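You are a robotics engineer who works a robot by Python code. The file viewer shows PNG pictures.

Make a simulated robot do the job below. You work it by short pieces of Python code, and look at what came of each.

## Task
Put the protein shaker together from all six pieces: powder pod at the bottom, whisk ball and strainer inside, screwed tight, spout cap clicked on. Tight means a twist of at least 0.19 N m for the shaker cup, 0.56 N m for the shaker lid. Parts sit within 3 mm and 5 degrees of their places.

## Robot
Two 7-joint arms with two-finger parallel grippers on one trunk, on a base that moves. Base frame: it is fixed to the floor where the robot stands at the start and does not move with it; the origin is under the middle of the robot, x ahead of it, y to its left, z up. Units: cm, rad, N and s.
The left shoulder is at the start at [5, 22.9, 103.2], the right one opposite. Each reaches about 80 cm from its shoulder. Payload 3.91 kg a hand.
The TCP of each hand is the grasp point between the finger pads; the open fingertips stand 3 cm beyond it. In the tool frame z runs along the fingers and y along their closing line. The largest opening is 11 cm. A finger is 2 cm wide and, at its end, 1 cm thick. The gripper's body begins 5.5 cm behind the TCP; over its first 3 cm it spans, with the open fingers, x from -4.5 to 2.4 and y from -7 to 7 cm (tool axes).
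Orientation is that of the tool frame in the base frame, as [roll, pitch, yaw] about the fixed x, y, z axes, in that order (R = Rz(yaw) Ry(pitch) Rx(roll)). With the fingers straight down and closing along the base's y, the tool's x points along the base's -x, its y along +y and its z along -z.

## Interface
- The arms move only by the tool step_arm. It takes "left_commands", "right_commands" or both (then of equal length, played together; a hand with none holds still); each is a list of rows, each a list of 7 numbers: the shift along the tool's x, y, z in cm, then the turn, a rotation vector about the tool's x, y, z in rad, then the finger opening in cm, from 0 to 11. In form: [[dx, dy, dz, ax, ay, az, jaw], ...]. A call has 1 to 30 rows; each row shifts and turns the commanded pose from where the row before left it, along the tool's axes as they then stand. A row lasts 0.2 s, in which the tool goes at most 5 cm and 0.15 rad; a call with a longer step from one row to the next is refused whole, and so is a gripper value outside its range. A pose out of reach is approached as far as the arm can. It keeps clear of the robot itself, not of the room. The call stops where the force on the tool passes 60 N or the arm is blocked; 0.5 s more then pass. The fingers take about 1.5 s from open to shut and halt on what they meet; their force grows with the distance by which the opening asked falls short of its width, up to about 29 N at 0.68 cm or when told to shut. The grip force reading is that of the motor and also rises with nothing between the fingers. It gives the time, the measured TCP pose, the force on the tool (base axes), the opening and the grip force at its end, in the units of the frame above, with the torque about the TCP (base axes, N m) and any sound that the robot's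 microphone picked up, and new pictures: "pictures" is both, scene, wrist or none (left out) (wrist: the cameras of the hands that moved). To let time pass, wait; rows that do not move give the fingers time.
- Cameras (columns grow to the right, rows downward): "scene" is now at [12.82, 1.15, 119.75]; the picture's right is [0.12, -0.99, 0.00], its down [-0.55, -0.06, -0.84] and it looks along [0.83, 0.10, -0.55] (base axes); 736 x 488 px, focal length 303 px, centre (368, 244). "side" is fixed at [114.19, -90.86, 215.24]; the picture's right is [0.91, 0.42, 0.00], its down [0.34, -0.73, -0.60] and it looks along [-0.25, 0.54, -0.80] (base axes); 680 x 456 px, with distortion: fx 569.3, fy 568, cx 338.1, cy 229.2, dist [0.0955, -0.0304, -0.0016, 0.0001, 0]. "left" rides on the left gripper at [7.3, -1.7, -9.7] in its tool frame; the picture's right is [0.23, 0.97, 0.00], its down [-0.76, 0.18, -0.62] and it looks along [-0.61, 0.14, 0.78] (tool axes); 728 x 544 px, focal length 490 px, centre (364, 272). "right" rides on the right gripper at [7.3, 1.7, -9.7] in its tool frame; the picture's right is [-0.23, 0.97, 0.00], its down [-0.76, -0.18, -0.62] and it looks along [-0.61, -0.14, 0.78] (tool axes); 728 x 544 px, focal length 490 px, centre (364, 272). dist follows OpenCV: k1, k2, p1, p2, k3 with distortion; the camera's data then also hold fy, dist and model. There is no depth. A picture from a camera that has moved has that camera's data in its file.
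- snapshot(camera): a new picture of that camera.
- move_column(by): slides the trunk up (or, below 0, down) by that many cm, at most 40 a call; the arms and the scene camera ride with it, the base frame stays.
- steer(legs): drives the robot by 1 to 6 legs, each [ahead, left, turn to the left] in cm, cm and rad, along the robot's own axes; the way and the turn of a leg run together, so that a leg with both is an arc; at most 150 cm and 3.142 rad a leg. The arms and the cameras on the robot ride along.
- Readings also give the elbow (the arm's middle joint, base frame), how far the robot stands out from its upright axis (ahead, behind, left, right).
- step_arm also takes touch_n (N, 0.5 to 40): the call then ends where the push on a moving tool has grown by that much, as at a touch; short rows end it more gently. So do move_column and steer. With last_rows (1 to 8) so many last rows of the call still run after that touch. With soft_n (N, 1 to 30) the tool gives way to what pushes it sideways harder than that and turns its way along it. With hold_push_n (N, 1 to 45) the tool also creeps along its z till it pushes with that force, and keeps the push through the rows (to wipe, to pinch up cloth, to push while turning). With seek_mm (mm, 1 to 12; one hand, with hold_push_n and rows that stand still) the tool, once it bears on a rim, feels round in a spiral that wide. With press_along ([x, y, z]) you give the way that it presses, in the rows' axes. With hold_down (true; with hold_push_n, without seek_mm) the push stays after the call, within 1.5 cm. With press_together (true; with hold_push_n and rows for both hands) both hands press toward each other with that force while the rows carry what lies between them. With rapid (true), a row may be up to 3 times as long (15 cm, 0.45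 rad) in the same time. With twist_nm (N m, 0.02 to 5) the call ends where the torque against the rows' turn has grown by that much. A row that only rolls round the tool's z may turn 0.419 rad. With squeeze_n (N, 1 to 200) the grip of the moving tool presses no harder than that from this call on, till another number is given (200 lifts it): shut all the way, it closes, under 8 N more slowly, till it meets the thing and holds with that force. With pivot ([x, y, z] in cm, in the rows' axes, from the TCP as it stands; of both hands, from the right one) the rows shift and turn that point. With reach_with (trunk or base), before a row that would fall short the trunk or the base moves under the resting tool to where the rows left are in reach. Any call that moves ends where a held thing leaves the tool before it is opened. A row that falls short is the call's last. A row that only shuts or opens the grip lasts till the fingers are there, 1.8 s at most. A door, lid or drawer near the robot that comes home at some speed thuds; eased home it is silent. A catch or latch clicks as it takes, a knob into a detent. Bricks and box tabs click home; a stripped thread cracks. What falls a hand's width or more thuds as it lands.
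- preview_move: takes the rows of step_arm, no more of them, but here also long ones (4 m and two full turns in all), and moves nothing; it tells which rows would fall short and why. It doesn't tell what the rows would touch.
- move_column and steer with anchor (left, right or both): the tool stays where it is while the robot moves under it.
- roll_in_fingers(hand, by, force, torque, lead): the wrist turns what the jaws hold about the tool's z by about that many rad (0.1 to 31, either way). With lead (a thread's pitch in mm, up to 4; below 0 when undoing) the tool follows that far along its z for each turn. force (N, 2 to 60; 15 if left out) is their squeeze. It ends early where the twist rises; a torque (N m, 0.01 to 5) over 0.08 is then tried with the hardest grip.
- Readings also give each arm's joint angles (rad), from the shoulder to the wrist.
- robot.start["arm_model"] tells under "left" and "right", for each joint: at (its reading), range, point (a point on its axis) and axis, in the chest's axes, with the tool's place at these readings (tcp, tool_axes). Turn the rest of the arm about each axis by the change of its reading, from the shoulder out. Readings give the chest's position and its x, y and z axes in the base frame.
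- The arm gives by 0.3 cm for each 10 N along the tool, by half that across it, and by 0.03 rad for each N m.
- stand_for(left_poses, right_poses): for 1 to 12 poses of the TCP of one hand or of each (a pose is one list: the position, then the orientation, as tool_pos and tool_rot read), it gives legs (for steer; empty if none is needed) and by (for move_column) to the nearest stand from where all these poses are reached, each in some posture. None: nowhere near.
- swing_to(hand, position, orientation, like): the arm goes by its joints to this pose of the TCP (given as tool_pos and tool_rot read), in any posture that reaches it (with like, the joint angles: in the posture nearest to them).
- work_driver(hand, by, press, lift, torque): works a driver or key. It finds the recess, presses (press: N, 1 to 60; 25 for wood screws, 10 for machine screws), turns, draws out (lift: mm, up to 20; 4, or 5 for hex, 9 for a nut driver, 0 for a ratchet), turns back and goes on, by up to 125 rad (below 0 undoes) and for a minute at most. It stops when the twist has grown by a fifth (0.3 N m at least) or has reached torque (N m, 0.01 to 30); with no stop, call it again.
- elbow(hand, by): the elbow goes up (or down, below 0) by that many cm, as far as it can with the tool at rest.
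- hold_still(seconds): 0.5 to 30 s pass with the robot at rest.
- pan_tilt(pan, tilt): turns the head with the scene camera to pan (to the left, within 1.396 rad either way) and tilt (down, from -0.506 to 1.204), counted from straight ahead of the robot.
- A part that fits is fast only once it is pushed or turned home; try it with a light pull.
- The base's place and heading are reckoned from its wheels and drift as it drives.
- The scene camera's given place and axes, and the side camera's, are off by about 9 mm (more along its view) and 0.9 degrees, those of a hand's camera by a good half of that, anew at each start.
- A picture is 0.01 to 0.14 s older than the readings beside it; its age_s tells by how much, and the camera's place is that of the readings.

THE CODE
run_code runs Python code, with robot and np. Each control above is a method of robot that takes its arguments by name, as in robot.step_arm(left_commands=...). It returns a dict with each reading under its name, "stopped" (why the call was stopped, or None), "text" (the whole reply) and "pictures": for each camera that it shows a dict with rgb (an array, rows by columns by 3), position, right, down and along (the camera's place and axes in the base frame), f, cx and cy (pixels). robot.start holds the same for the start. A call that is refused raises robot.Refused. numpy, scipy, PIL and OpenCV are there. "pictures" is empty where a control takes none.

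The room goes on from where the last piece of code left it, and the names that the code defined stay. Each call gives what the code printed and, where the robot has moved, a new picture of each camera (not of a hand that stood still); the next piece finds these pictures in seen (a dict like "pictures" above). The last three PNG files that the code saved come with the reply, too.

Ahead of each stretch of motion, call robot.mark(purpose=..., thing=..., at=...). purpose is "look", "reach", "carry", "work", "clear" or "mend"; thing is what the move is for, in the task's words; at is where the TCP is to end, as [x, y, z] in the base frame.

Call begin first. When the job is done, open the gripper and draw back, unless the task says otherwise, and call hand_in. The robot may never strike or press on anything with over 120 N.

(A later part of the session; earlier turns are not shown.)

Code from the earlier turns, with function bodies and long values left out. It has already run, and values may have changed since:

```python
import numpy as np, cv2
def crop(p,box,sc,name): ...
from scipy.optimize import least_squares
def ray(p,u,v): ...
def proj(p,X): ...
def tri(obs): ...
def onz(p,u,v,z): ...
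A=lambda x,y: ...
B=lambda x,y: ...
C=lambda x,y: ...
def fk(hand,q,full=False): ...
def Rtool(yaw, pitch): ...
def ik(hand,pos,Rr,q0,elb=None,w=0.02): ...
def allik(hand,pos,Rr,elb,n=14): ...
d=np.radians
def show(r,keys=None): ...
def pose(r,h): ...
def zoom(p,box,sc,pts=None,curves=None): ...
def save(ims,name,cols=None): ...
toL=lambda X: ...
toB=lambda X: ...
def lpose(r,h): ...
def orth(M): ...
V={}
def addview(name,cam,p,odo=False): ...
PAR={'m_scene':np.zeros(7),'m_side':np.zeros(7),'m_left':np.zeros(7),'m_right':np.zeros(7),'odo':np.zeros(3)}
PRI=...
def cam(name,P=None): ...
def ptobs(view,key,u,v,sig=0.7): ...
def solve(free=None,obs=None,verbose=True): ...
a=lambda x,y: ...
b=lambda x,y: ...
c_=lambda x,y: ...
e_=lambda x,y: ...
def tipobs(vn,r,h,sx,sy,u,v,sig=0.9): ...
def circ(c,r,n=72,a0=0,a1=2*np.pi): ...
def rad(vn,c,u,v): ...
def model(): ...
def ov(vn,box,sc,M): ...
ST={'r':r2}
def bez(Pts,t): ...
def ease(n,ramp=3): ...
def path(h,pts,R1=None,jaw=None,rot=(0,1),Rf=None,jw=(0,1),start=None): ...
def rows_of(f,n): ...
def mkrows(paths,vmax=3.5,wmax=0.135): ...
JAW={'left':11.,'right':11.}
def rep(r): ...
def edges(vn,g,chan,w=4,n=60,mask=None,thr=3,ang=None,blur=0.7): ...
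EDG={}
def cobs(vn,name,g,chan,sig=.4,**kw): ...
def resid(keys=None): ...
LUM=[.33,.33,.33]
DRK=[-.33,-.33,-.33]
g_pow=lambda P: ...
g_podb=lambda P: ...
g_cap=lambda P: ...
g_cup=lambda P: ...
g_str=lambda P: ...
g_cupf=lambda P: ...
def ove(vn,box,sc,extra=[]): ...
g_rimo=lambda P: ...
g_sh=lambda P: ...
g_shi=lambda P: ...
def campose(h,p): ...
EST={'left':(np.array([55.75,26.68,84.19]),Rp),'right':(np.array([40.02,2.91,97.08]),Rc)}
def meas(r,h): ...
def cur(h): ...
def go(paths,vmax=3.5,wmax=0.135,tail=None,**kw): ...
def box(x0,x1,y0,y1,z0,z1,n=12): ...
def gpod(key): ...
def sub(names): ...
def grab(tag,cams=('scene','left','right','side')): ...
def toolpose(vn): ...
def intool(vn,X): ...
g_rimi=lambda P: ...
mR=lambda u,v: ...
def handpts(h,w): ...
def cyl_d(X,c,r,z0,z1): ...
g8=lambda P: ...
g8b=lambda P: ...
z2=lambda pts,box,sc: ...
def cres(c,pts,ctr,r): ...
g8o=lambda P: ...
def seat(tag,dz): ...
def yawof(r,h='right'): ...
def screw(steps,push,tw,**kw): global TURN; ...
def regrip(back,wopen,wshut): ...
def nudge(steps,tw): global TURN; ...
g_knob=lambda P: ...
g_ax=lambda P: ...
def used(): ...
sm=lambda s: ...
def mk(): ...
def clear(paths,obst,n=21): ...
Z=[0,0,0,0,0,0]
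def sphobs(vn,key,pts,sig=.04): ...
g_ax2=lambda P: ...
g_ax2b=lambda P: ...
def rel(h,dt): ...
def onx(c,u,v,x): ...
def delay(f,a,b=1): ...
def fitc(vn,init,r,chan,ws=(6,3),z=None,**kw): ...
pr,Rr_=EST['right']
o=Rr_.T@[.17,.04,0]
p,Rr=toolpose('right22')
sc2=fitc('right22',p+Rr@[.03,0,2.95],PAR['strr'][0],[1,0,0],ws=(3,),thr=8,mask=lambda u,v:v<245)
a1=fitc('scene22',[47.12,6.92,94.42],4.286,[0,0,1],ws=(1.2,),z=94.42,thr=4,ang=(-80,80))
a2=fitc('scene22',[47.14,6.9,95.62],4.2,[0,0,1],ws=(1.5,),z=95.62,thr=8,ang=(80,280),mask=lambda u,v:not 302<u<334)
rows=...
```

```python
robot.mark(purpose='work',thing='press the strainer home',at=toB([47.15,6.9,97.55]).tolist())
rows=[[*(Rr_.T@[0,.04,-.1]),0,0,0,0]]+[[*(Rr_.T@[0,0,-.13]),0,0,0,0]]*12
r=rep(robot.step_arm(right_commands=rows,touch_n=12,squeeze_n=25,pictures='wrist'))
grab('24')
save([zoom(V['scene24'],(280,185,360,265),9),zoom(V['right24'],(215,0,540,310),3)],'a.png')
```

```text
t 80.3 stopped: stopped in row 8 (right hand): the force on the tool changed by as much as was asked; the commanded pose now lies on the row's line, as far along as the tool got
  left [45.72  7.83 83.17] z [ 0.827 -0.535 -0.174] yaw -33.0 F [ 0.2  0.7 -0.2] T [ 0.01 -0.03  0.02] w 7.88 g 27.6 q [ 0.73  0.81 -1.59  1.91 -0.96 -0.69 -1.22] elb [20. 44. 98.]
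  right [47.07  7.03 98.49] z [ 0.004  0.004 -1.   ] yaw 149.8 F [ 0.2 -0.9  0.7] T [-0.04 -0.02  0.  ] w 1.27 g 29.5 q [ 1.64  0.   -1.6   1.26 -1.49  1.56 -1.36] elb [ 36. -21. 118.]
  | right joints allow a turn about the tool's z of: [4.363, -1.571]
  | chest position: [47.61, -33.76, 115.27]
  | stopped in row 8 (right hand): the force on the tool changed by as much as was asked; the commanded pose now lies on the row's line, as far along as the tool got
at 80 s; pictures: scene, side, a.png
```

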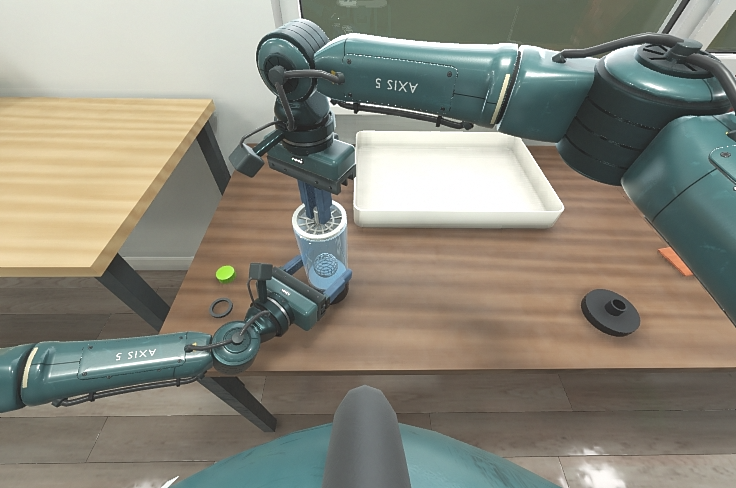

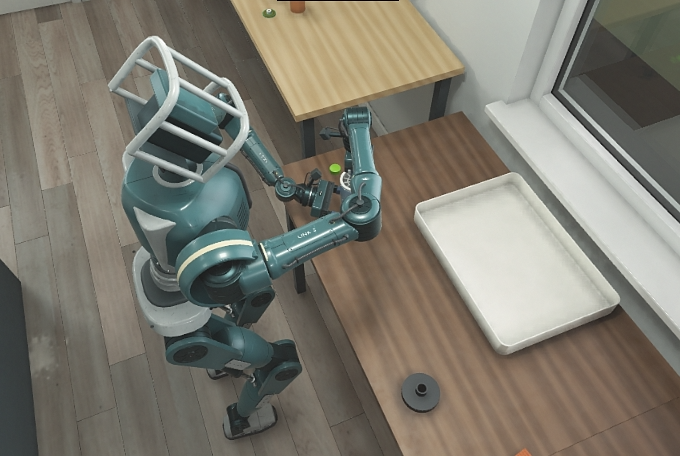

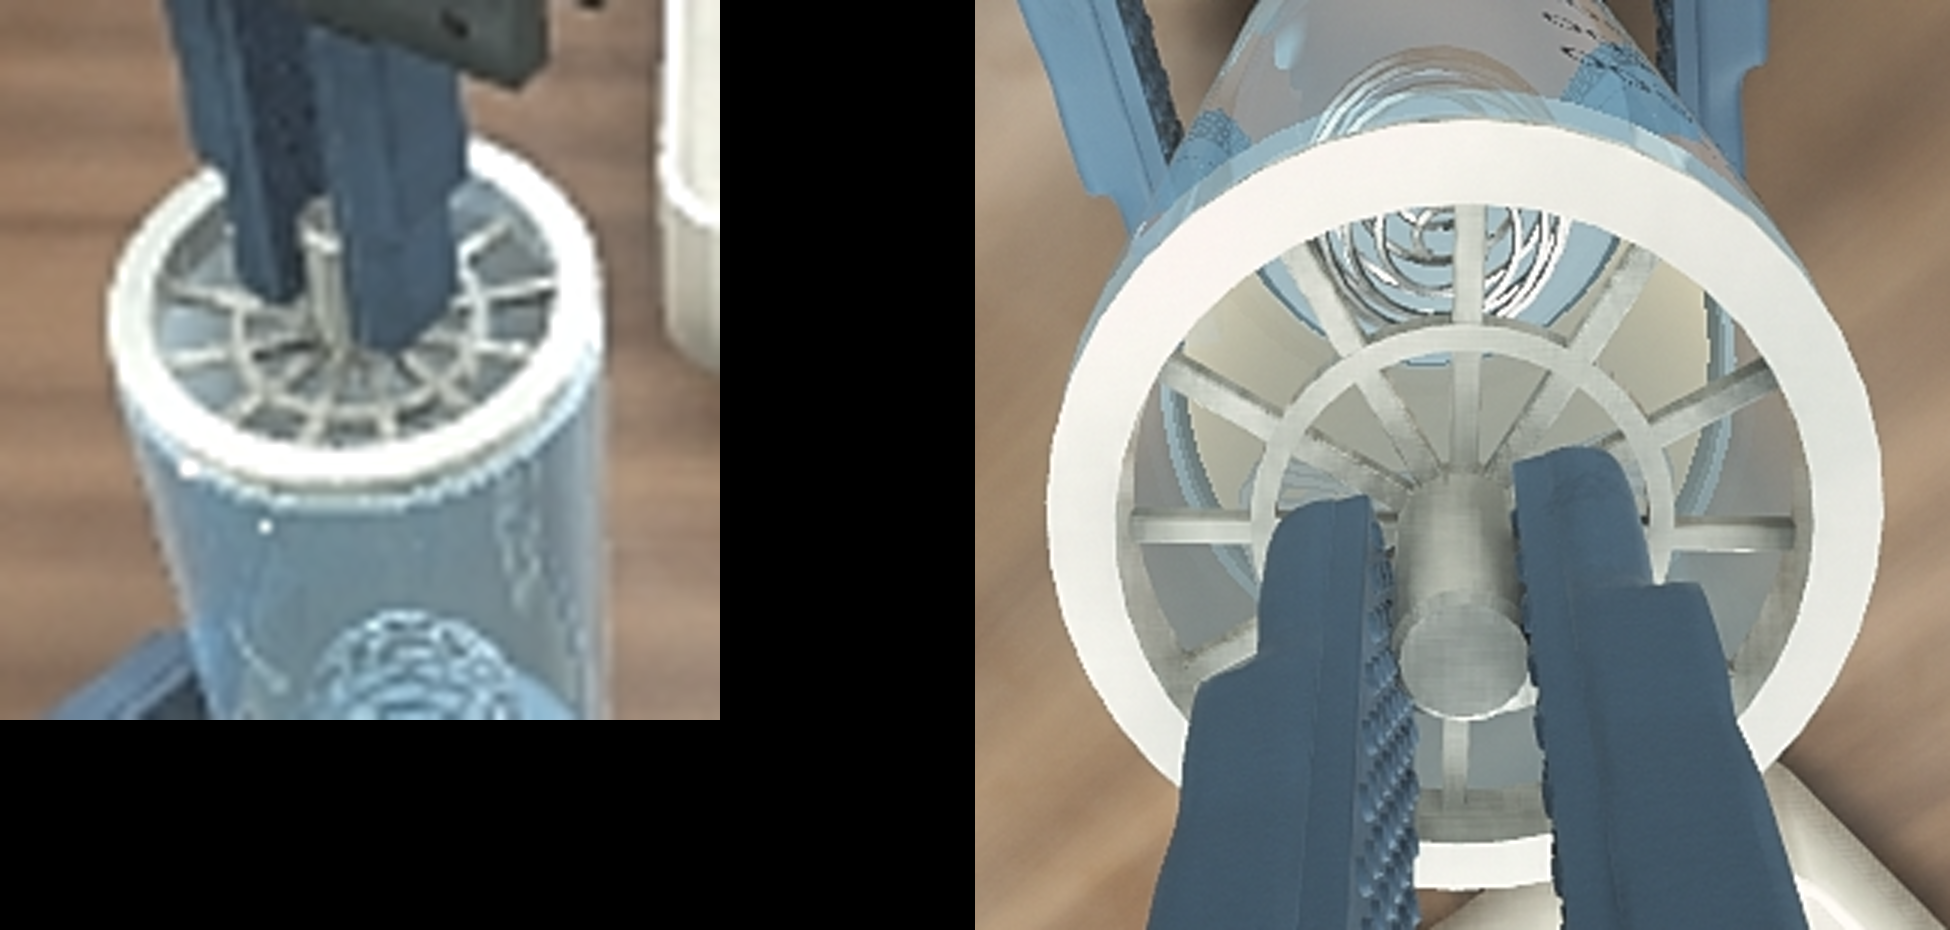

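```python
c14=cam('left14')
for q in z2([(404,300),(415,230),(420,400),(460,500),(495,560)],(628,190),5): print('skirt foot r',np.linalg.norm(onz(c14,*q,75.15)[:2]-PAR['p_str'][:2]).round(2),end='; ')
for q in z2([(473,230),(480,140),(490,310)],(628,190),5): print('flange r',np.linalg.norm(onz(c14,*q,76.28)[:2]-PAR['p_str'][:2]).round(2),end='; ')
print()
def fit3(vn,init,specs,show=True):
    # circles (r, dz, chan, mask) on one tilted axis
    c=cam(vn);Qs=[]
    for r_,dz,chan,mask in specs:
        Qs.append(edges(vn,lambda P:(np.array(init)+[0,0,dz],r_),chan,w=6,thr=6,mask=mask,n=120)[2])
    def f(x):
        n=np.array([x[3],x[4],1]);n/=np.linalg.norm(n);out=[]
        for k,((r_,dz,_,_),Q) in enumerate(zip(specs,Qs)):
            for u,v in Q:
                o,dd=ray(c,u,v);ctr=x[:3]+dz*n;X=o+dd*((ctr-o)@n)/(dd@n);out.append(np.linalg.norm(X-ctr)-(r_ if k==0 else x[4+k]))
        return out
    s=least_squares(f,np.r_[init,0,0,[sp[0] for sp in specs[1:]]],loss='cauchy',f_scale=.01)
    return s.x,np.median(np.abs(s.fun))
mk_=lambda u,v:v<245 and(u<275 or u>472 or v<140) or(365<u<405)
for tag in('21','22','23','24'):
    vn='right'+tag;p,Rr=toolpose(vn)
    x,e=fit3(vn,p+Rr@[.03,0,2.95],[(4.2,0,[0,0,1],mk_),(3.5,0,[-1,0,0],mk_)])
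    print(tag,'ctr tool',intool(vn,x[:3]).round(3),'normal',x[3:5].round(3),'in tool',(Rr.T@[x[3],x[4],1]).round(3),x[5:].round(2),e.round(3))
    rim=fitc(vn,[47.13,6.9,94.42],4.286,[-.5,0,1],ws=(5,2),z=(p[2]-{'21':5.27,'22':4.17,'23':4.13,'24':4.07}[tag]),thr=3,n=120,mask=lambda u,v:(v<100 if u<380 else v<80) and not 325<u<415)
    print('   rim in tool',intool(vn,rim).round(3))
save([zoom(V['scene21'],(285,195,355,255),11),zoom(V['scene24'],(285,195,355,255),11),zoom(V['side24'],(325,160,375,210),13),zoom(V['right24'],(345,235,425,305),9)],'a.png',2)
```

```text
skirt foot r 4.03; skirt foot r 3.98; skirt foot r 4.08; skirt foot r 4.12; skirt foot r 4.13; flange r 4.45; flange r 4.37; flange r 4.48; 
21 ctr tool [0.022 0.007 2.959] normal [-0.003 -0.002] in tool [-0.002  0.001 -1.   ] [3.52] 0.004
('right21', 'tmp') 21 mean 0.02 rms 0.35
   rim in tool [-0.079  0.093  5.271]
22 ctr tool [0.013 0.007 2.96 ] normal [-0.009  0.001] in tool [ 0.003 -0.    -1.   ] [3.52] 0.004
('right22', 'tmp') 18 mean -0.04 rms 0.45
   rim in tool [ 0.008 -0.078  4.17 ]
23 ctr tool [0.012 0.009 2.961] normal [-0.01 -0.  ] in tool [ 0.005 -0.001 -1.   ] [3.52] 0.004
('right23', 'tmp') 4 mean 0.00 rms 0.19
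   rim in tool [-0.011 -0.045  4.13 ]
24 ctr tool [-0.021  0.012  2.941] normal [-0.044  0.013] in tool [ 0.04  -0.006 -1.   ] [3.52] 0.004
('right24', 'tmp') 17 mean -0.06 rms 0.54
   rim in tool [-0.066 -0.029  4.07 ]
at 80 s; pictures: a.png
```

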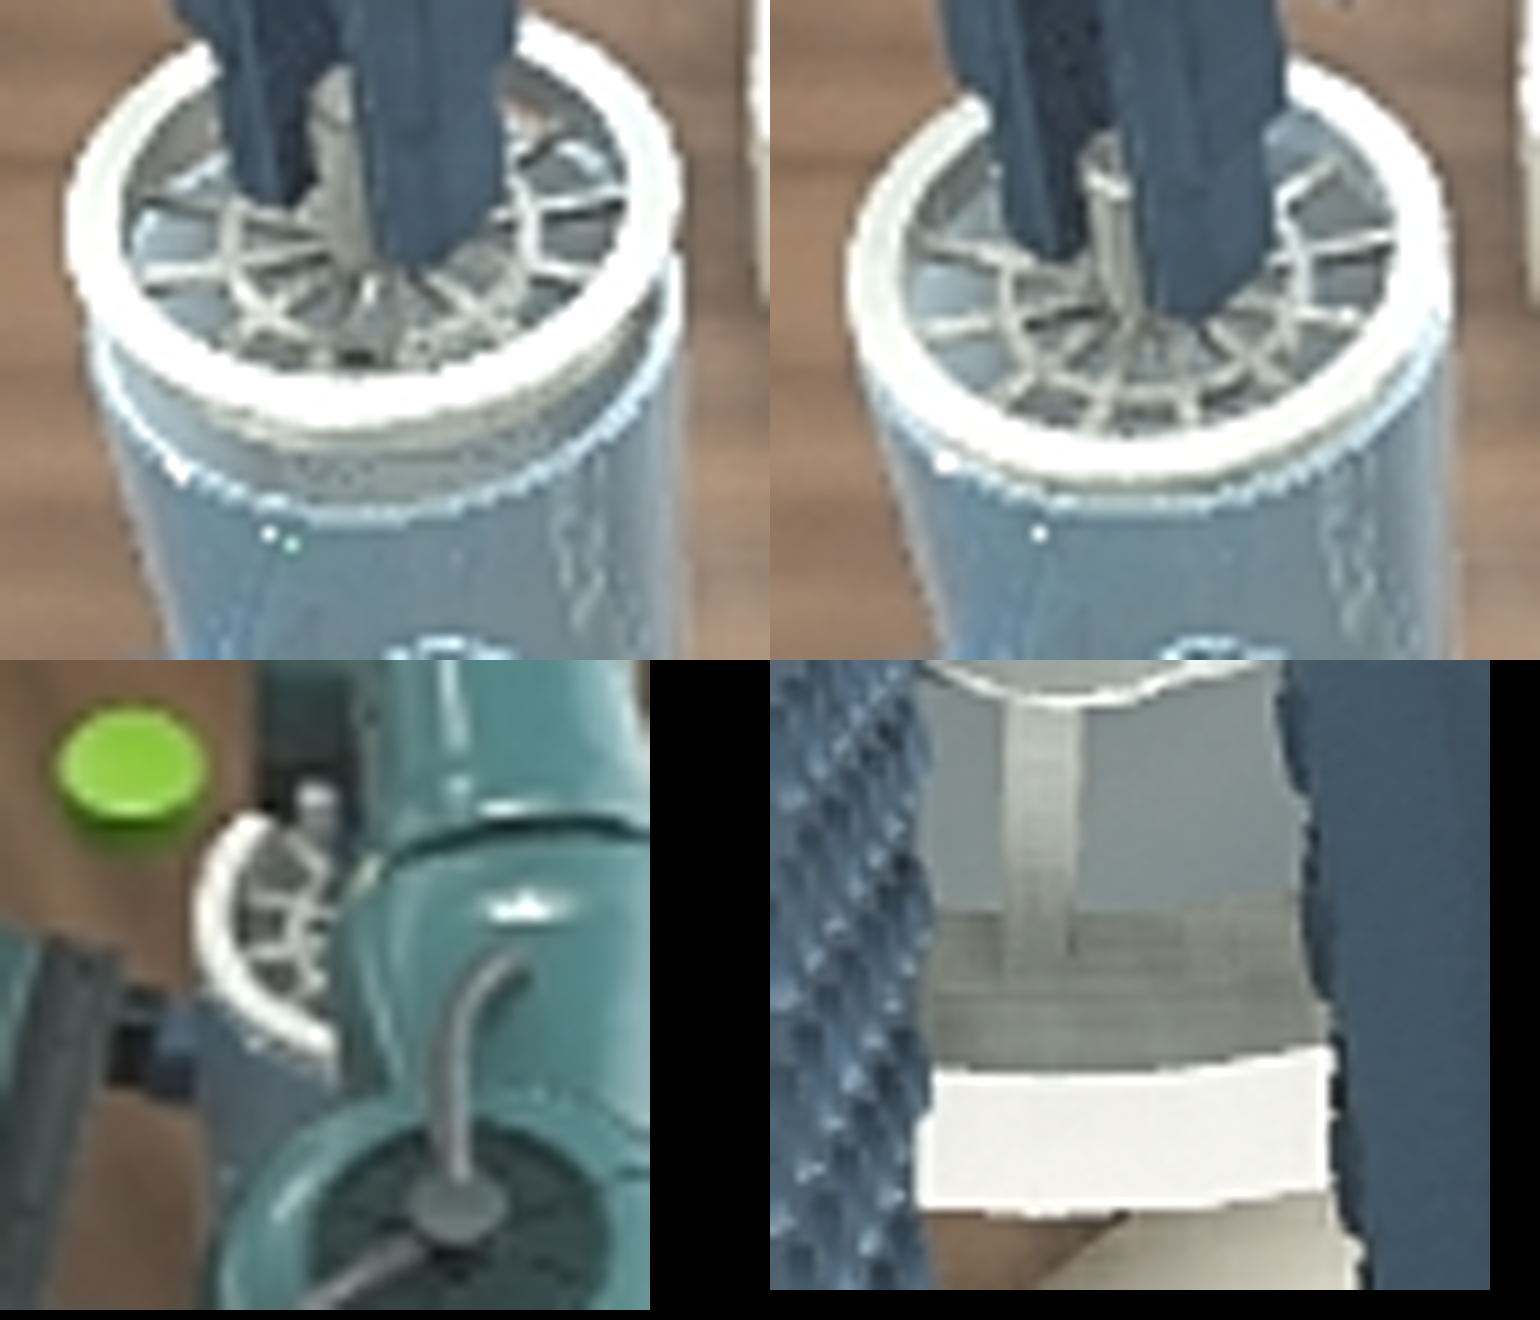

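```python
robot.mark(purpose='mend',thing='seat the strainer in the shaker cup',at=toB([47.0,6.95,97.55]).tolist())
rows=[[.03,-.02,-.08,0,0,0,0],[.12,-.04,0,0,0,0,0]]+[[0,0,s,0,0,0,0] for s in(.06,.1,.12,.14,.15,.15,.14,.12,.12,.12,.12,.12)]
r=rep(robot.step_arm(right_commands=rows,touch_n=4,pictures='wrist'))
grab('25')
def strstate(tag):
    vn='right'+tag;p,Rr=toolpose(vn)
    x,e=fit3(vn,p+Rr@[0,0,2.95],[(4.2,0,[0,0,1],mk_),(3.5,0,[-1,0,0],mk_)])
    print(tag,'ctr tool',intool(vn,x[:3]).round(3),'normal',x[3:5].round(3),'in tool',(Rr.T@[x[3],x[4],1]).round(3),x[5:].round(2),e.round(3))
    save([zoom(V['scene'+tag],(280,185,360,265),9),zoom(V['right'+tag],(215,0,540,310),3)],'a.png')
strstate('25')
```

```text
t 83.0 stopped: stopped in row 11 (right hand): the force on the tool changed by as much as was asked; the commanded pose now lies on the row's line, as far along as the tool got
  left [45.69  7.82 83.15] z [ 0.827 -0.535 -0.172] yaw -33.0 F [-0.7 -0.9 -0.2] T [ 0.02 -0.02  0.03] w 7.88 g 28.3 q [ 0.73  0.81 -1.59  1.91 -0.96 -0.69 -1.22] elb [20. 44. 98.]
  right [47.1   6.98 97.81] z [ 0.003  0.003 -1.   ] yaw 149.9 F [-0.3  0.5  0.7] T [ 0.02  0.03 -0.01] w 1.27 g 29.2 q [ 1.63  0.01 -1.61  1.28 -1.5   1.55 -1.35] elb [ 36. -21. 117.]
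  | right joints allow a turn about the tool's z of: [4.363, -1.571]
  | chest position: [47.61, -33.75, 115.28]
  | stopped in row 11 (right hand): the force on the tool changed by as much as was asked; the commanded pose now lies on the row's line, as far along as the tool got
25 ctr tool [-0.012  0.008  2.937] normal [-0.036  0.017] in tool [ 0.037  0.001 -1.   ] [3.51] 0.004
at 83 s; pictures: scene, right, side, a.png
```

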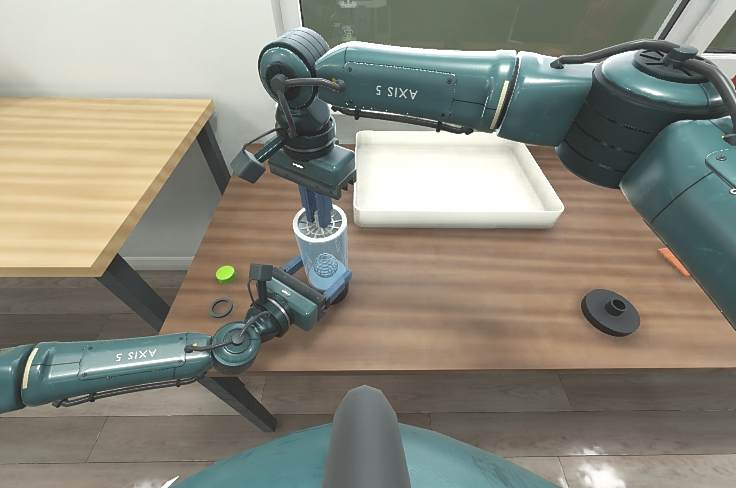

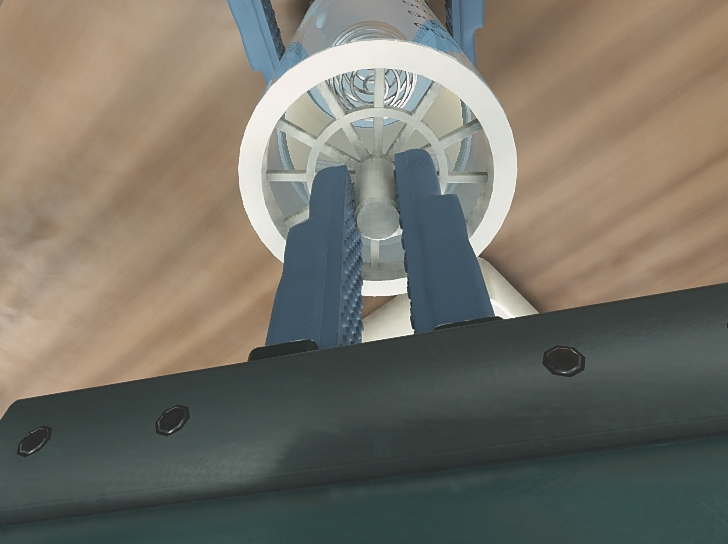

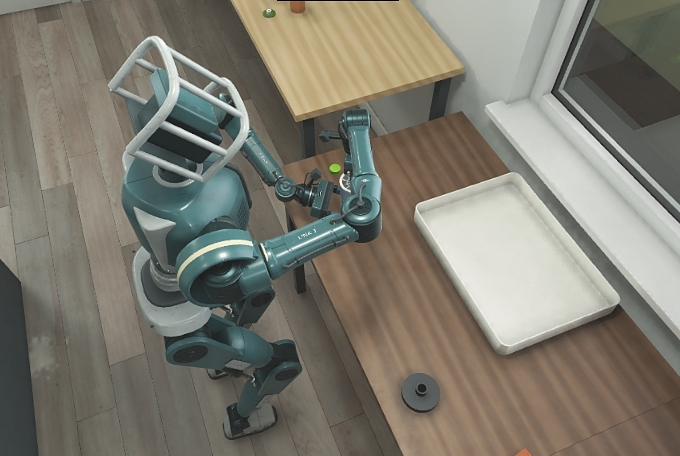

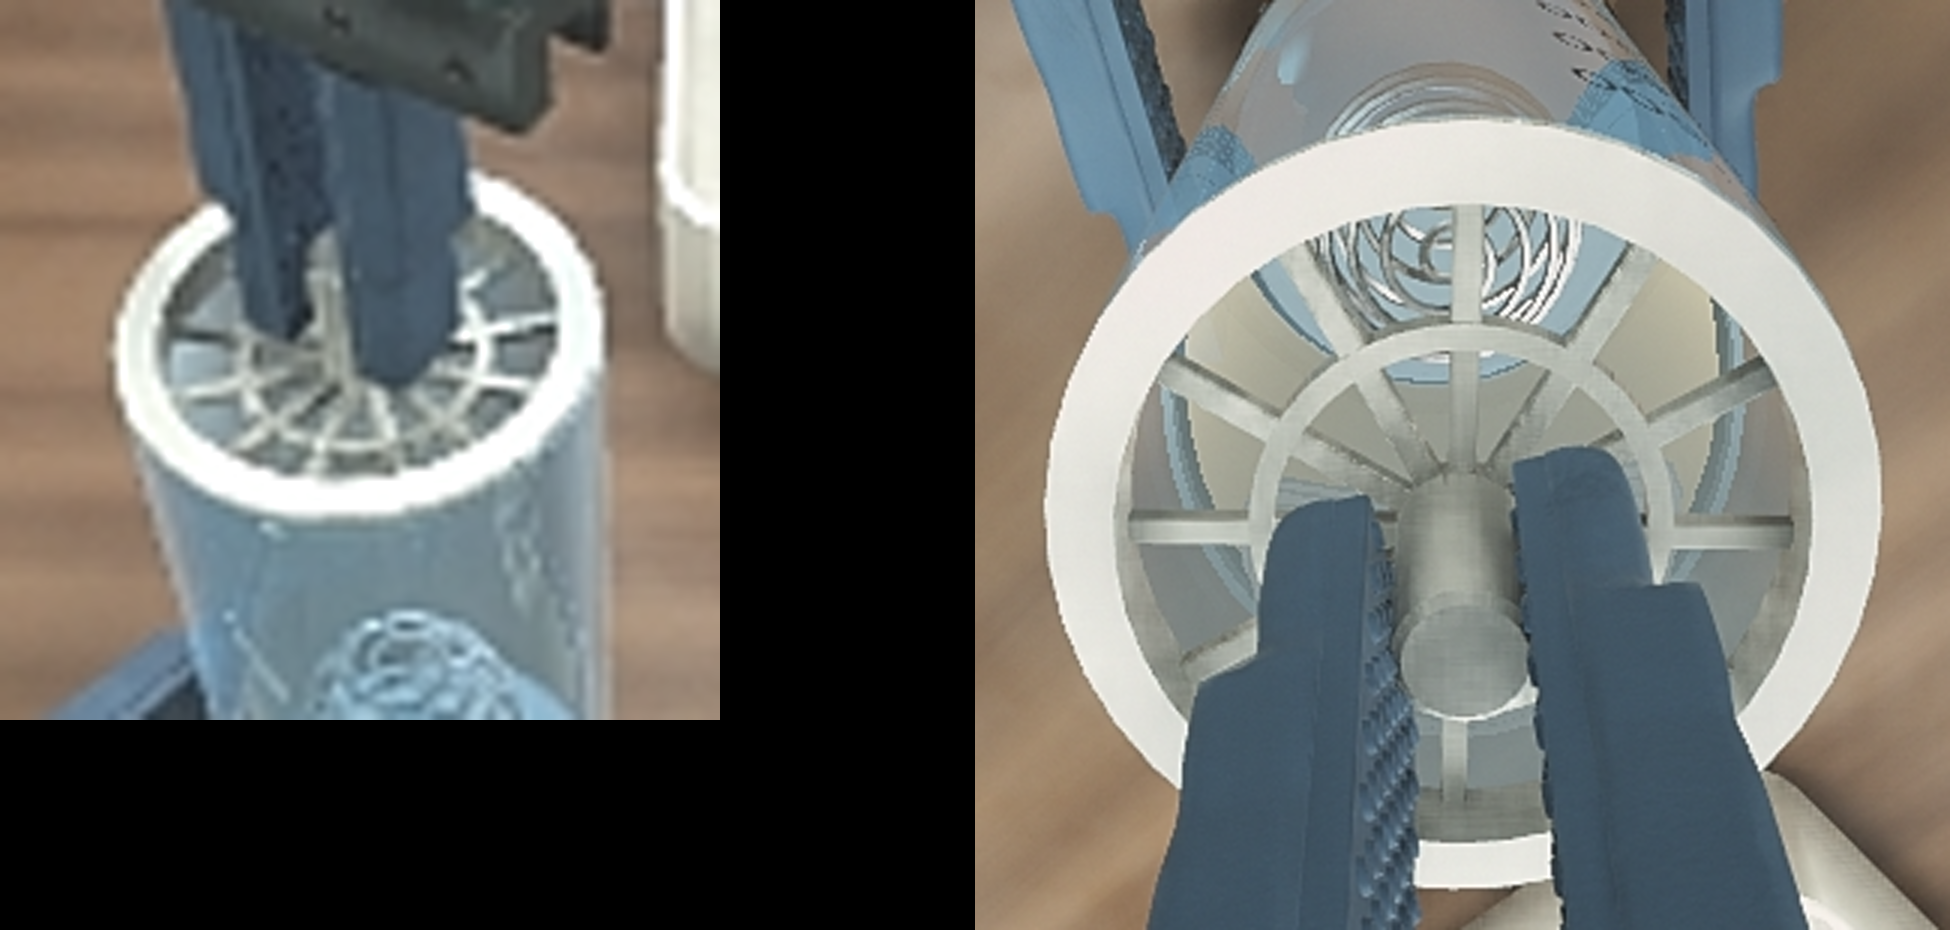

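```python
r=rep(robot.step_arm(right_commands=[[-.06,0,.085,0,.018,0,0]]*2))
robot.mark(purpose='clear',thing='strainer',at=toB([47.1,6.95,102]).tolist())
r=rep(robot.step_arm(right_commands=[Z+[3.4]],pictures='wrist',squeeze_n=200));JAW['right']=3.4
grab('26')
mk_=lambda u,v:v<140 or(v<205 and(u<280 or u>505)) or(335<u<435)
strstate('26')
p,Rr=toolpose('right26');x,e=fit3('right26',p+Rr@[0,0,2.95],[(4.2,0,[0,0,1],mk_),(3.5,0,[-1,0,0],mk_)]);print(x,meas(r,'right')[0],p)
```

```text
t 83.6 stopped: None
  left [45.67  7.81 83.16] z [ 0.826 -0.537 -0.171] yaw -33.1 F [-0.5 -0.7  0.1] T [ 0.03 -0.05 -0.01] w 7.88 g 28.1 q [ 0.73  0.81 -1.6   1.91 -0.96 -0.69 -1.23] elb [20. 44. 98.]
  right [47.17  6.79 97.7 ] z [-0.029  0.02  -0.999] yaw 149.9 F [1.7 1.4 1.4] T [0.05 0.02 0.  ] w 1.27 g 28.5 q [ 1.62  0.01 -1.6   1.25 -1.48  1.55 -1.38] elb [ 36. -21. 117.]
  | right joints allow a turn about the tool's z of: [4.363, -1.571]
  | chest position: [47.61, -33.75, 115.29]
t 84.4 stopped: None
  left [45.69  7.82 83.15] z [ 0.826 -0.537 -0.173] yaw -33.1 F [ 0.2  0.5 -0.4] T [-0.01  0.01  0.  ] w 7.88 g 28.3 q [ 0.73  0.81 -1.59  1.91 -0.96 -0.69 -1.22] elb [20. 44. 98.]
  right [47.16  6.77 97.68] z [-0.03   0.018 -0.999] yaw 149.9 F [-0.4 -0.4  1. ] T [-0.02  0.05  0.01] w 3.36 g 0.1 q [ 1.62  0.01 -1.6   1.25 -1.48  1.55 -1.38] elb [ 36. -21. 117.]
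  | left_mean force: [0.03, -0.73, 0.26]
  | right_mean force: [-0.13, 0.34, 0.33]
  | right joints allow a turn about the tool's z of: [4.363, -1.571]
  | chest position: [47.61, -33.75, 115.28]
26 ctr tool [-0.009  0.086  2.942] normal [0.001 0.003] in tool [ 0.034  0.005 -0.999] [3.51] 0.004
[4.70620867e+01 6.81184812e+00 9.48366719e+01 1.11342083e-03
 2.65611297e-03 3.51310347e+00] [47.09243566  6.78010371 97.68695739] [47.093814    6.68766665 97.77762393]
at 84 s; pictures: scene, right, side, a.png
```

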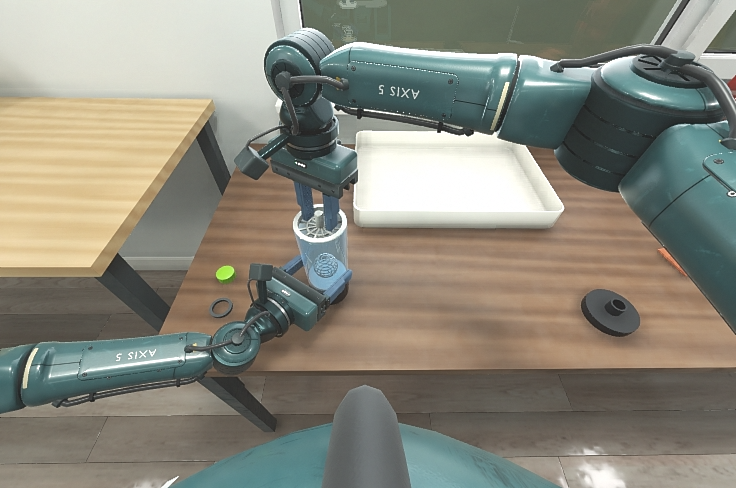

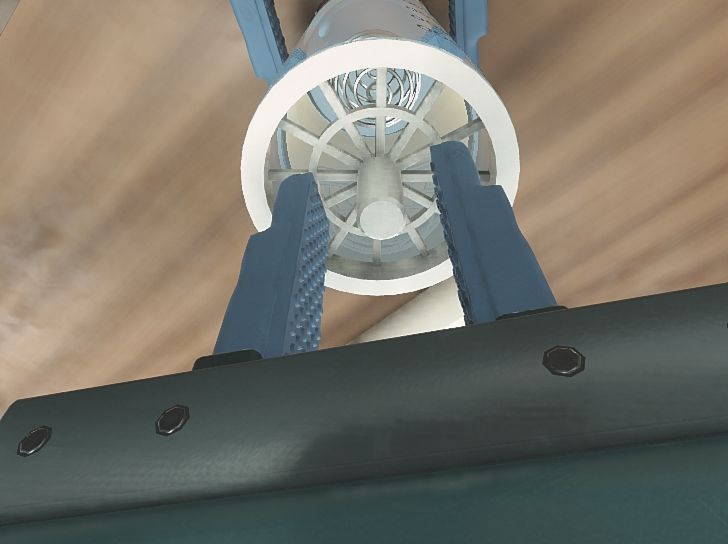

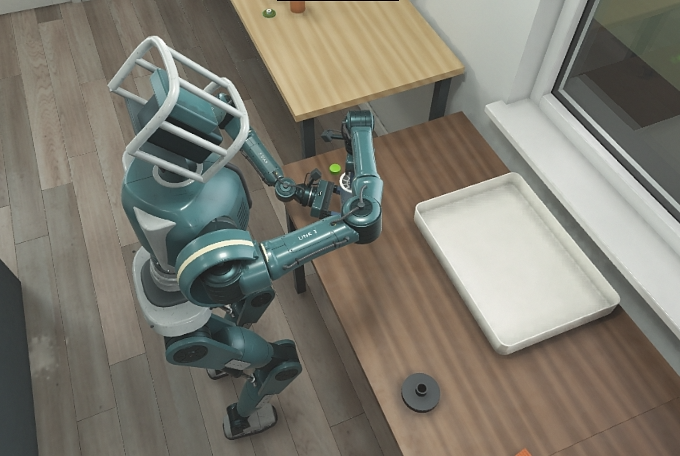

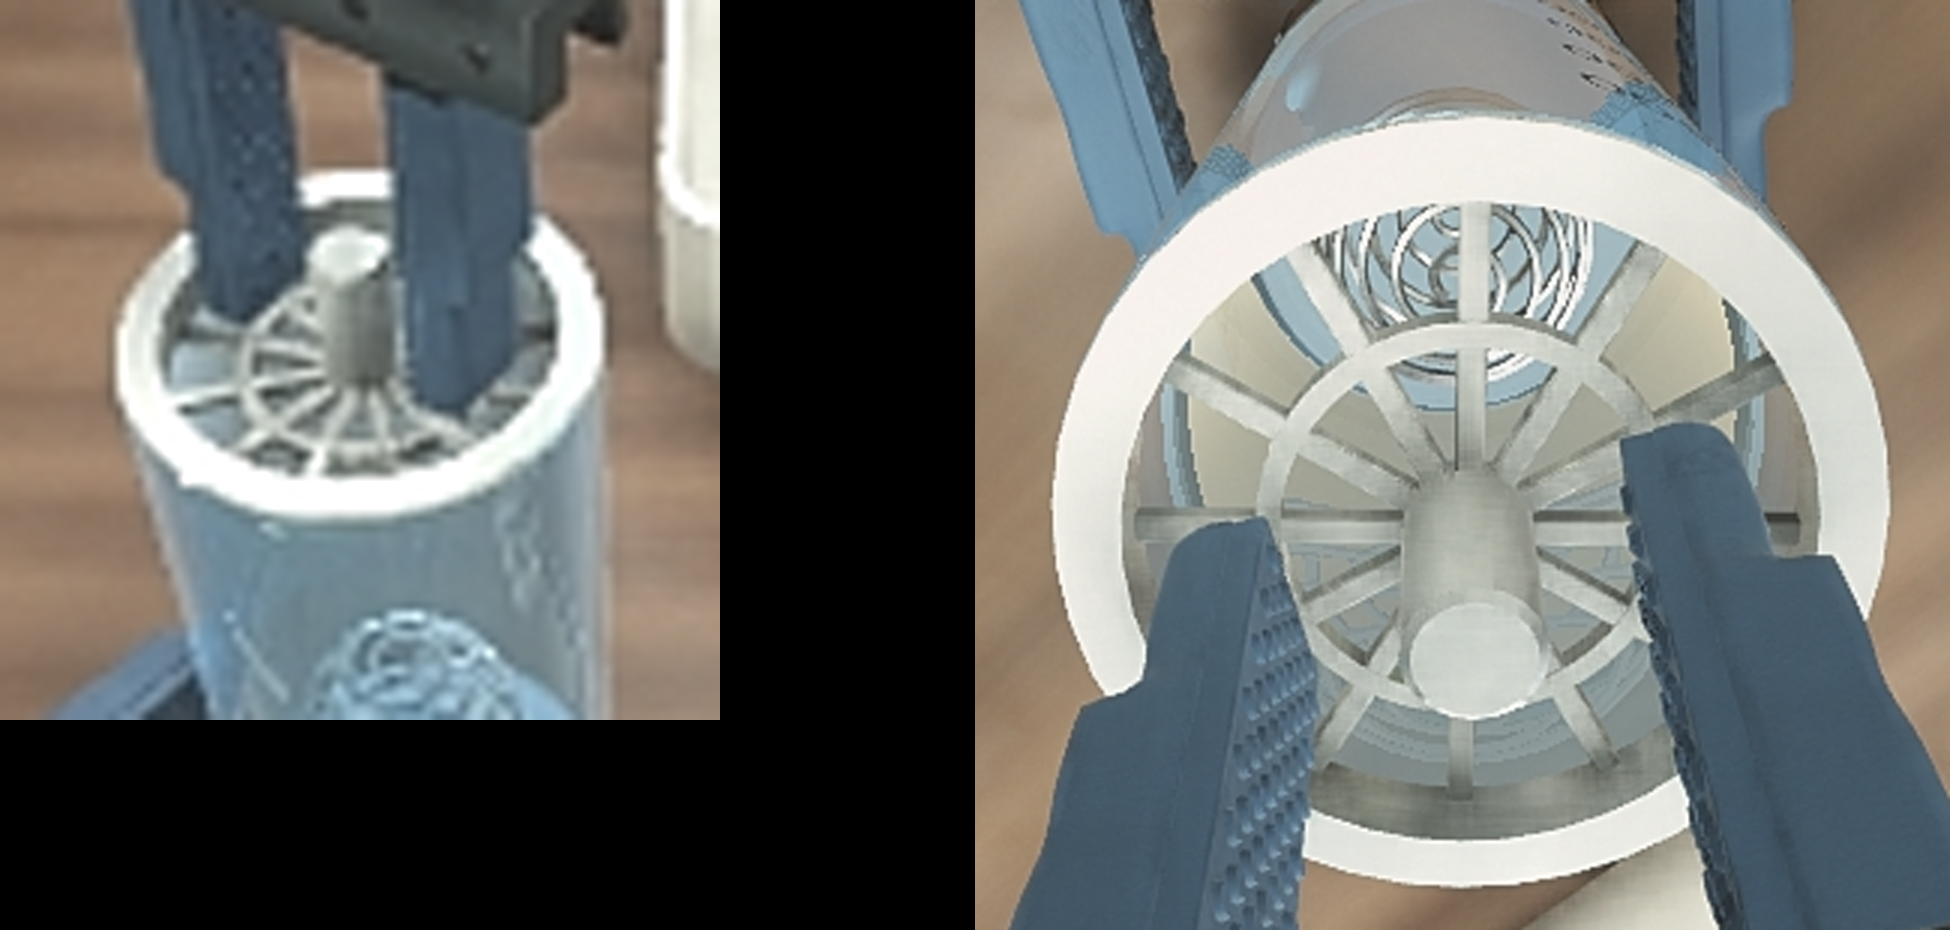

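```python
EST['right']=meas(ST['r'],'right');EST['left']=meas(ST['r'],'left');pr,Rr_=EST['right']
AX=np.array([47.08,6.90,94.44]);lid=PAR['p_spout'].copy()
print(fitc('scene26',[*lid[:2],76.85],4.7,[-1,0,0],ws=(3,2),z=76.85,thr=3,ang=(95,265)))
paths={'right':path('right',[pr+[0,0,6],pr+[0,-5,8],[43,-38,101],[*lid[:2],92],[*lid[:2],84.5]],Rtool(d(155),d(90)),jaw=11,jw=(.25,.8))}
OB={'cup':(AX,4.3,75,94.75),'knob':(AX,.75,94,96.6)}
clear(paths,OB)
pv=robot.preview_move(**mkrows(paths,4.4))['text'];print(pv);assert 'every row' in pv
robot.mark(purpose='reach',thing='shaker lid',at=toB([*lid[:2],78.45]).tolist())
r=go(paths,vmax=4.4)
grab('27')
```

```text
('scene26', 'tmp') 60 mean 0.01 rms 0.10
[ 41.57110738 -47.96869674  76.84999393]
right-cup [-0.1, 1.3, 2.5, 3.4, 4.1, 4.6, 5.2, 7.0, 9.9, 13.5, 17.5, 21.7, 25.5, 29.1, 32.7, 35.8, 38.5, 40.7, 42.2, 43.1, 43.4]
right-knob [0.9, 0.7, 0.7, 1.6, 2.4, 3.8, 6.1, 9.1, 12.7, 16.6, 20.4, 24.3, 28.2, 32.2, 35.9, 39.2, 42.0, 44.2, 45.8, 46.6, 46.9]
every row is in reach
t 89.7 stopped: None
  left [45.68  7.82 83.15] z [ 0.827 -0.536 -0.172] yaw -33.0 F [-1.   0.5  0.2] T [-0.01  0.    0.  ] w 7.88 g 28.0 q [ 0.73  0.81 -1.59  1.91 -0.96 -0.69 -1.22] elb [20. 44. 98.]
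  right [ 41.63 -47.74  84.32] z [ 0.003 -0.004 -1.   ] yaw 155.0 F [0.9 0.2 0.2] T [ 0.03 -0.02 -0.01] w 10.86 g 0.0 q [ 1.38  1.35 -1.72  1.58 -1.62  1.23 -2.45] elb [ 13. -53. 113.]
  | right joints allow a turn about the tool's z of: [5.411, -0.524]
  | chest position: [47.61, -33.75, 115.31]
  est right [ 41.59 -47.82  84.41] meas-cmd [ 0.02  0.12 -0.18]
at 90 s; pictures: scene, right, side
```

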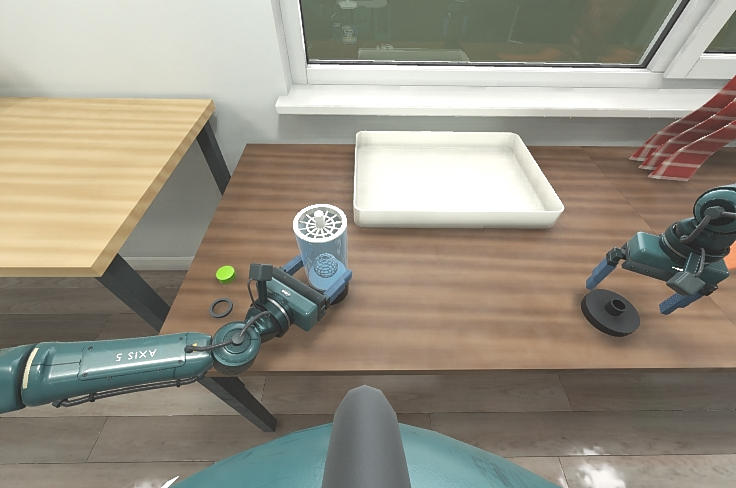

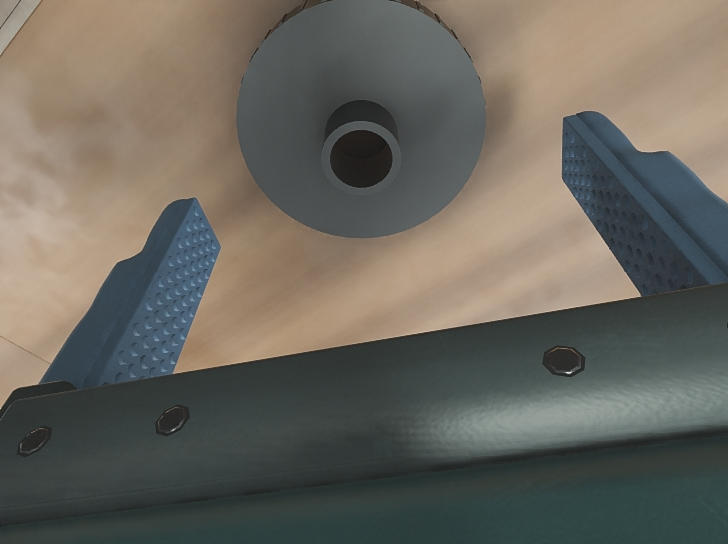

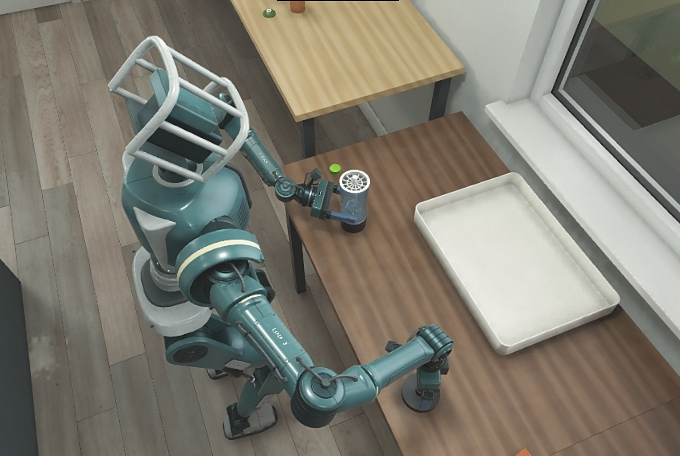

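```python
PAR['lids']=np.array([2.0,4.7,1.4,1.08]);PRI['lids']=(PAR['lids'].copy(),[.4,.3,.2,.2])
g_lid=lambda P:(P['p_spout']-[0,0,P['lids'][0]],P['lids'][1]);g_spo=lambda P:(P['p_spout'],P['lids'][2]);g_spi=lambda P:(P['p_spout'],P['lids'][3]);g_spb=lambda P:(P['p_spout']-[0,0,P['lids'][0]],P['lids'][2]);g_lidb=lambda P:(np.r_[P['p_spout'][:2],P['zt']],P['lids'][1])
for it,w in enumerate((12,4,2.5)):
    cobs('right27','lid',g_lid,[-1,0,.7],w=w,thr=4,ang=(60,300))
    cobs('right27','spi',g_spi,DRK,w=w,thr=5,n=36)
    if it:
        cobs('right27','spo',g_spo,LUM,w=w,thr=3,ang=(-60,60),n=20);cobs('right27','spb',g_spb,DRK,w=w,thr=3,ang=(-60,60),n=20)
    for vn in('scene2','scene26'):
        cobs(vn,'lid',g_lid,[-1,0,0],w=2,thr=3,ang=(95,265),n=30);cobs(vn,'lidb',g_lidb,[-1,0,0],w=2,thr=3,ang=(-80,80),n=30)
    cobs('right1','lid',g_lid,[-1,0,.7],w=min(w,4),thr=3,ang=(90,270))
    solve(used(),verbose=False)
resid([k for k in EDG if k[1] in('lid','lidb','spi','spo','spb')])
for k in('m_right','m_scene','tip','zt','p_spout','lids','e_right27'):print(k,PAR[k].round(3))
print(intool('right27',g_lid(PAR)[0]),toolpose('right27'),EST['right'][1][:,2])
print(fitc('scene27',[*AX[:2],94.75],4.22,[0,0,1],ws=(2,),z=94.72,thr=8))
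save([ove('right27',(225,0,500,250),4)],'a.png')
```

```text
('right27', 'lid') 60 mean 0.02 rms 0.22
('right27', 'spi') 36 mean -0.00 rms 0.12
('scene2', 'lid') 30 mean 0.02 rms 0.11
('scene2', 'lidb') 30 mean -0.06 rms 0.12
('scene26', 'lid') 30 mean -0.04 rms 0.12
('scene26', 'lidb') 30 mean -0.03 rms 0.09
('right1', 'lid') 12 mean 0.03 rms 0.12
('right27', 'spo') 20 mean -0.07 rms 0.14
('right27', 'spb') 20 mean 0.08 rms 0.13
m_right [-0.433  0.584 -0.394  0.003  0.003  0.001  0.001]
m_scene [-7.200e-02 -7.740e-01  1.396e+00  2.000e-03  1.400e-02 -9.000e-03
 -1.000e-03]
tip [0.972 5.606 2.997]
zt [75.166]
p_spout [ 41.489 -48.215  78.912]
lids [1.994 4.682 1.391 1.084]
e_right27 [-0.026  0.125 -0.032  0.001 -0.     0.   ]
[-0.08754008 -0.51666418  7.41870726] (array([ 41.60943858, -47.69067488,  84.33567881]), array([[-0.90539382,  0.42456481,  0.00259779],
       [ 0.42455848,  0.9053966 , -0.00266226],
       [-0.00348233, -0.00130747, -0.99999308]])) [ 0.00103079 -0.00168821 -0.99999804]
('scene27', 'tmp') 60 mean -0.33 rms 0.36
[46.8898542   6.89317379 94.7202596 ]
at 90 s; pictures: a.png
```

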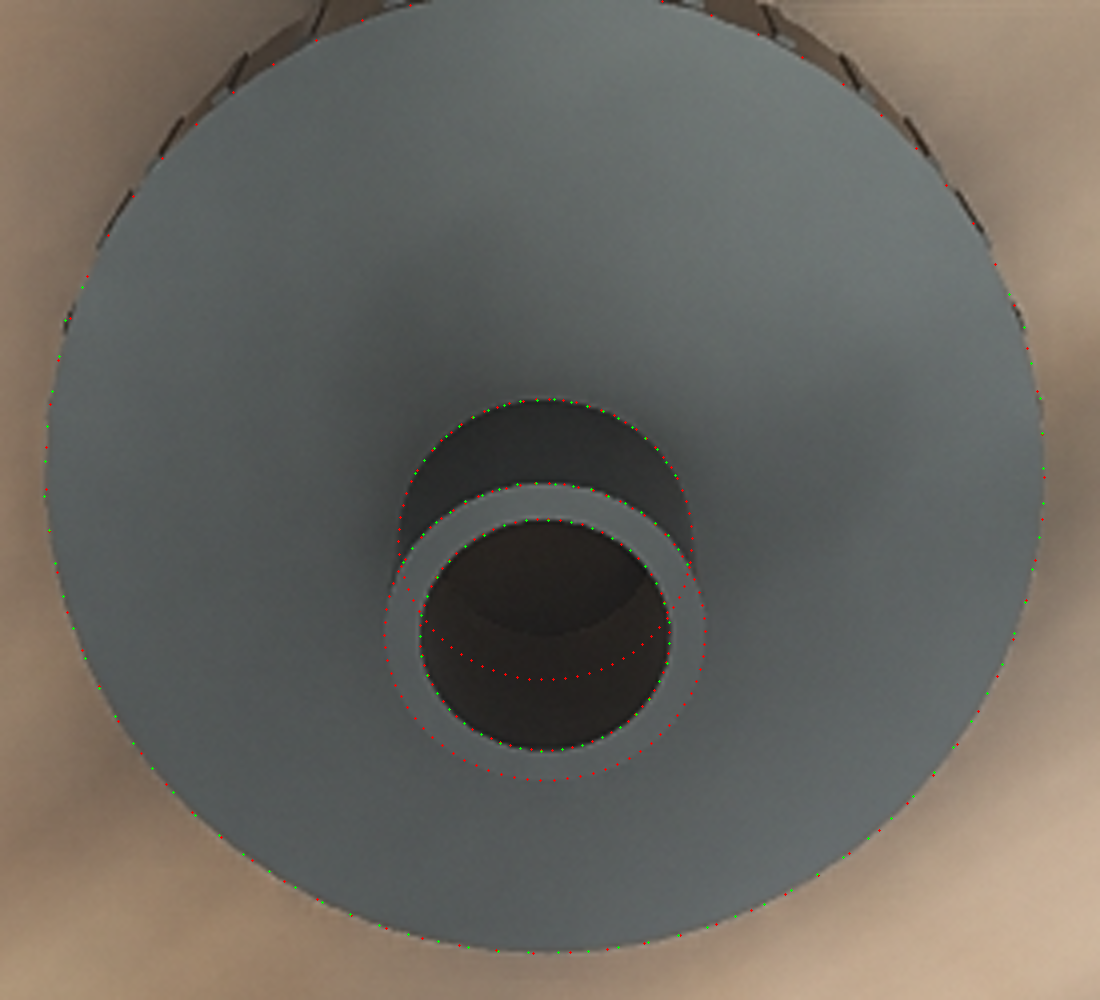

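```python
dr=intool('right27',g_lid(PAR)[0])-[0,0,1.55]
EST['right']=(EST['right'][0],meas(ST['r'],'right')[1])
r=go({'right':path('right',[rel('right',dr*[1,1,.35]),rel('right',dr)],Rtool(d(155),d(90)),jaw=10.6,jw=(.5,1))},vmax=1.2,touch_n=6)
grab('28')
p,Rr=toolpose('right28')
lc=fitc('right28',p+Rr@[0,0,1.55],4.682,[-1,0,.7],ws=(8,3),thr=4,ang=(60,300),mask=lambda u,v:(u<380 and (v<185 or v>265))or(u>380 and v>215))
sp=fitc('right28',lc+[0,0,2],1.084,DRK,ws=(6,3),thr=5,n=36)
print(intool('right28',lc),intool('right28',sp))
```

```text
t 92.6 stopped: None
  left [45.68  7.82 83.15] z [ 0.827 -0.536 -0.172] yaw -33.0 F [ 0.1 -0.9 -0.7] T [-0.03  0.03 -0.01] w 7.88 g 28.0 q [ 0.73  0.81 -1.59  1.91 -0.96 -0.69 -1.22] elb [20. 44. 98.]
  right [ 41.44 -48.15  78.42] z [-0.001  0.005 -1.   ] yaw 155.0 F [ 0.1 -0.4  0.4] T [ 0.01 -0.02  0.03] w 10.86 g 0.0 q [ 1.26  1.28 -1.75  1.47 -1.61  1.08 -2.49] elb [ 15. -52. 112.]
  | right joints allow a turn about the tool's z of: [5.411, -0.524]
  | chest position: [47.61, -33.74, 115.3]
  est right [ 41.47 -48.29  78.51] meas-cmd [ 0.03  0.1  -0.05]
('right28', 'tmp') 42 mean -0.00 rms 0.21
('right28', 'tmp') 36 mean 0.00 rms 0.11
[ 0.00367696 -0.04379802  1.58263761] [ 0.02578964 -0.01151382 -0.44575892]
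at 93 s; pictures: scene, right, side
```

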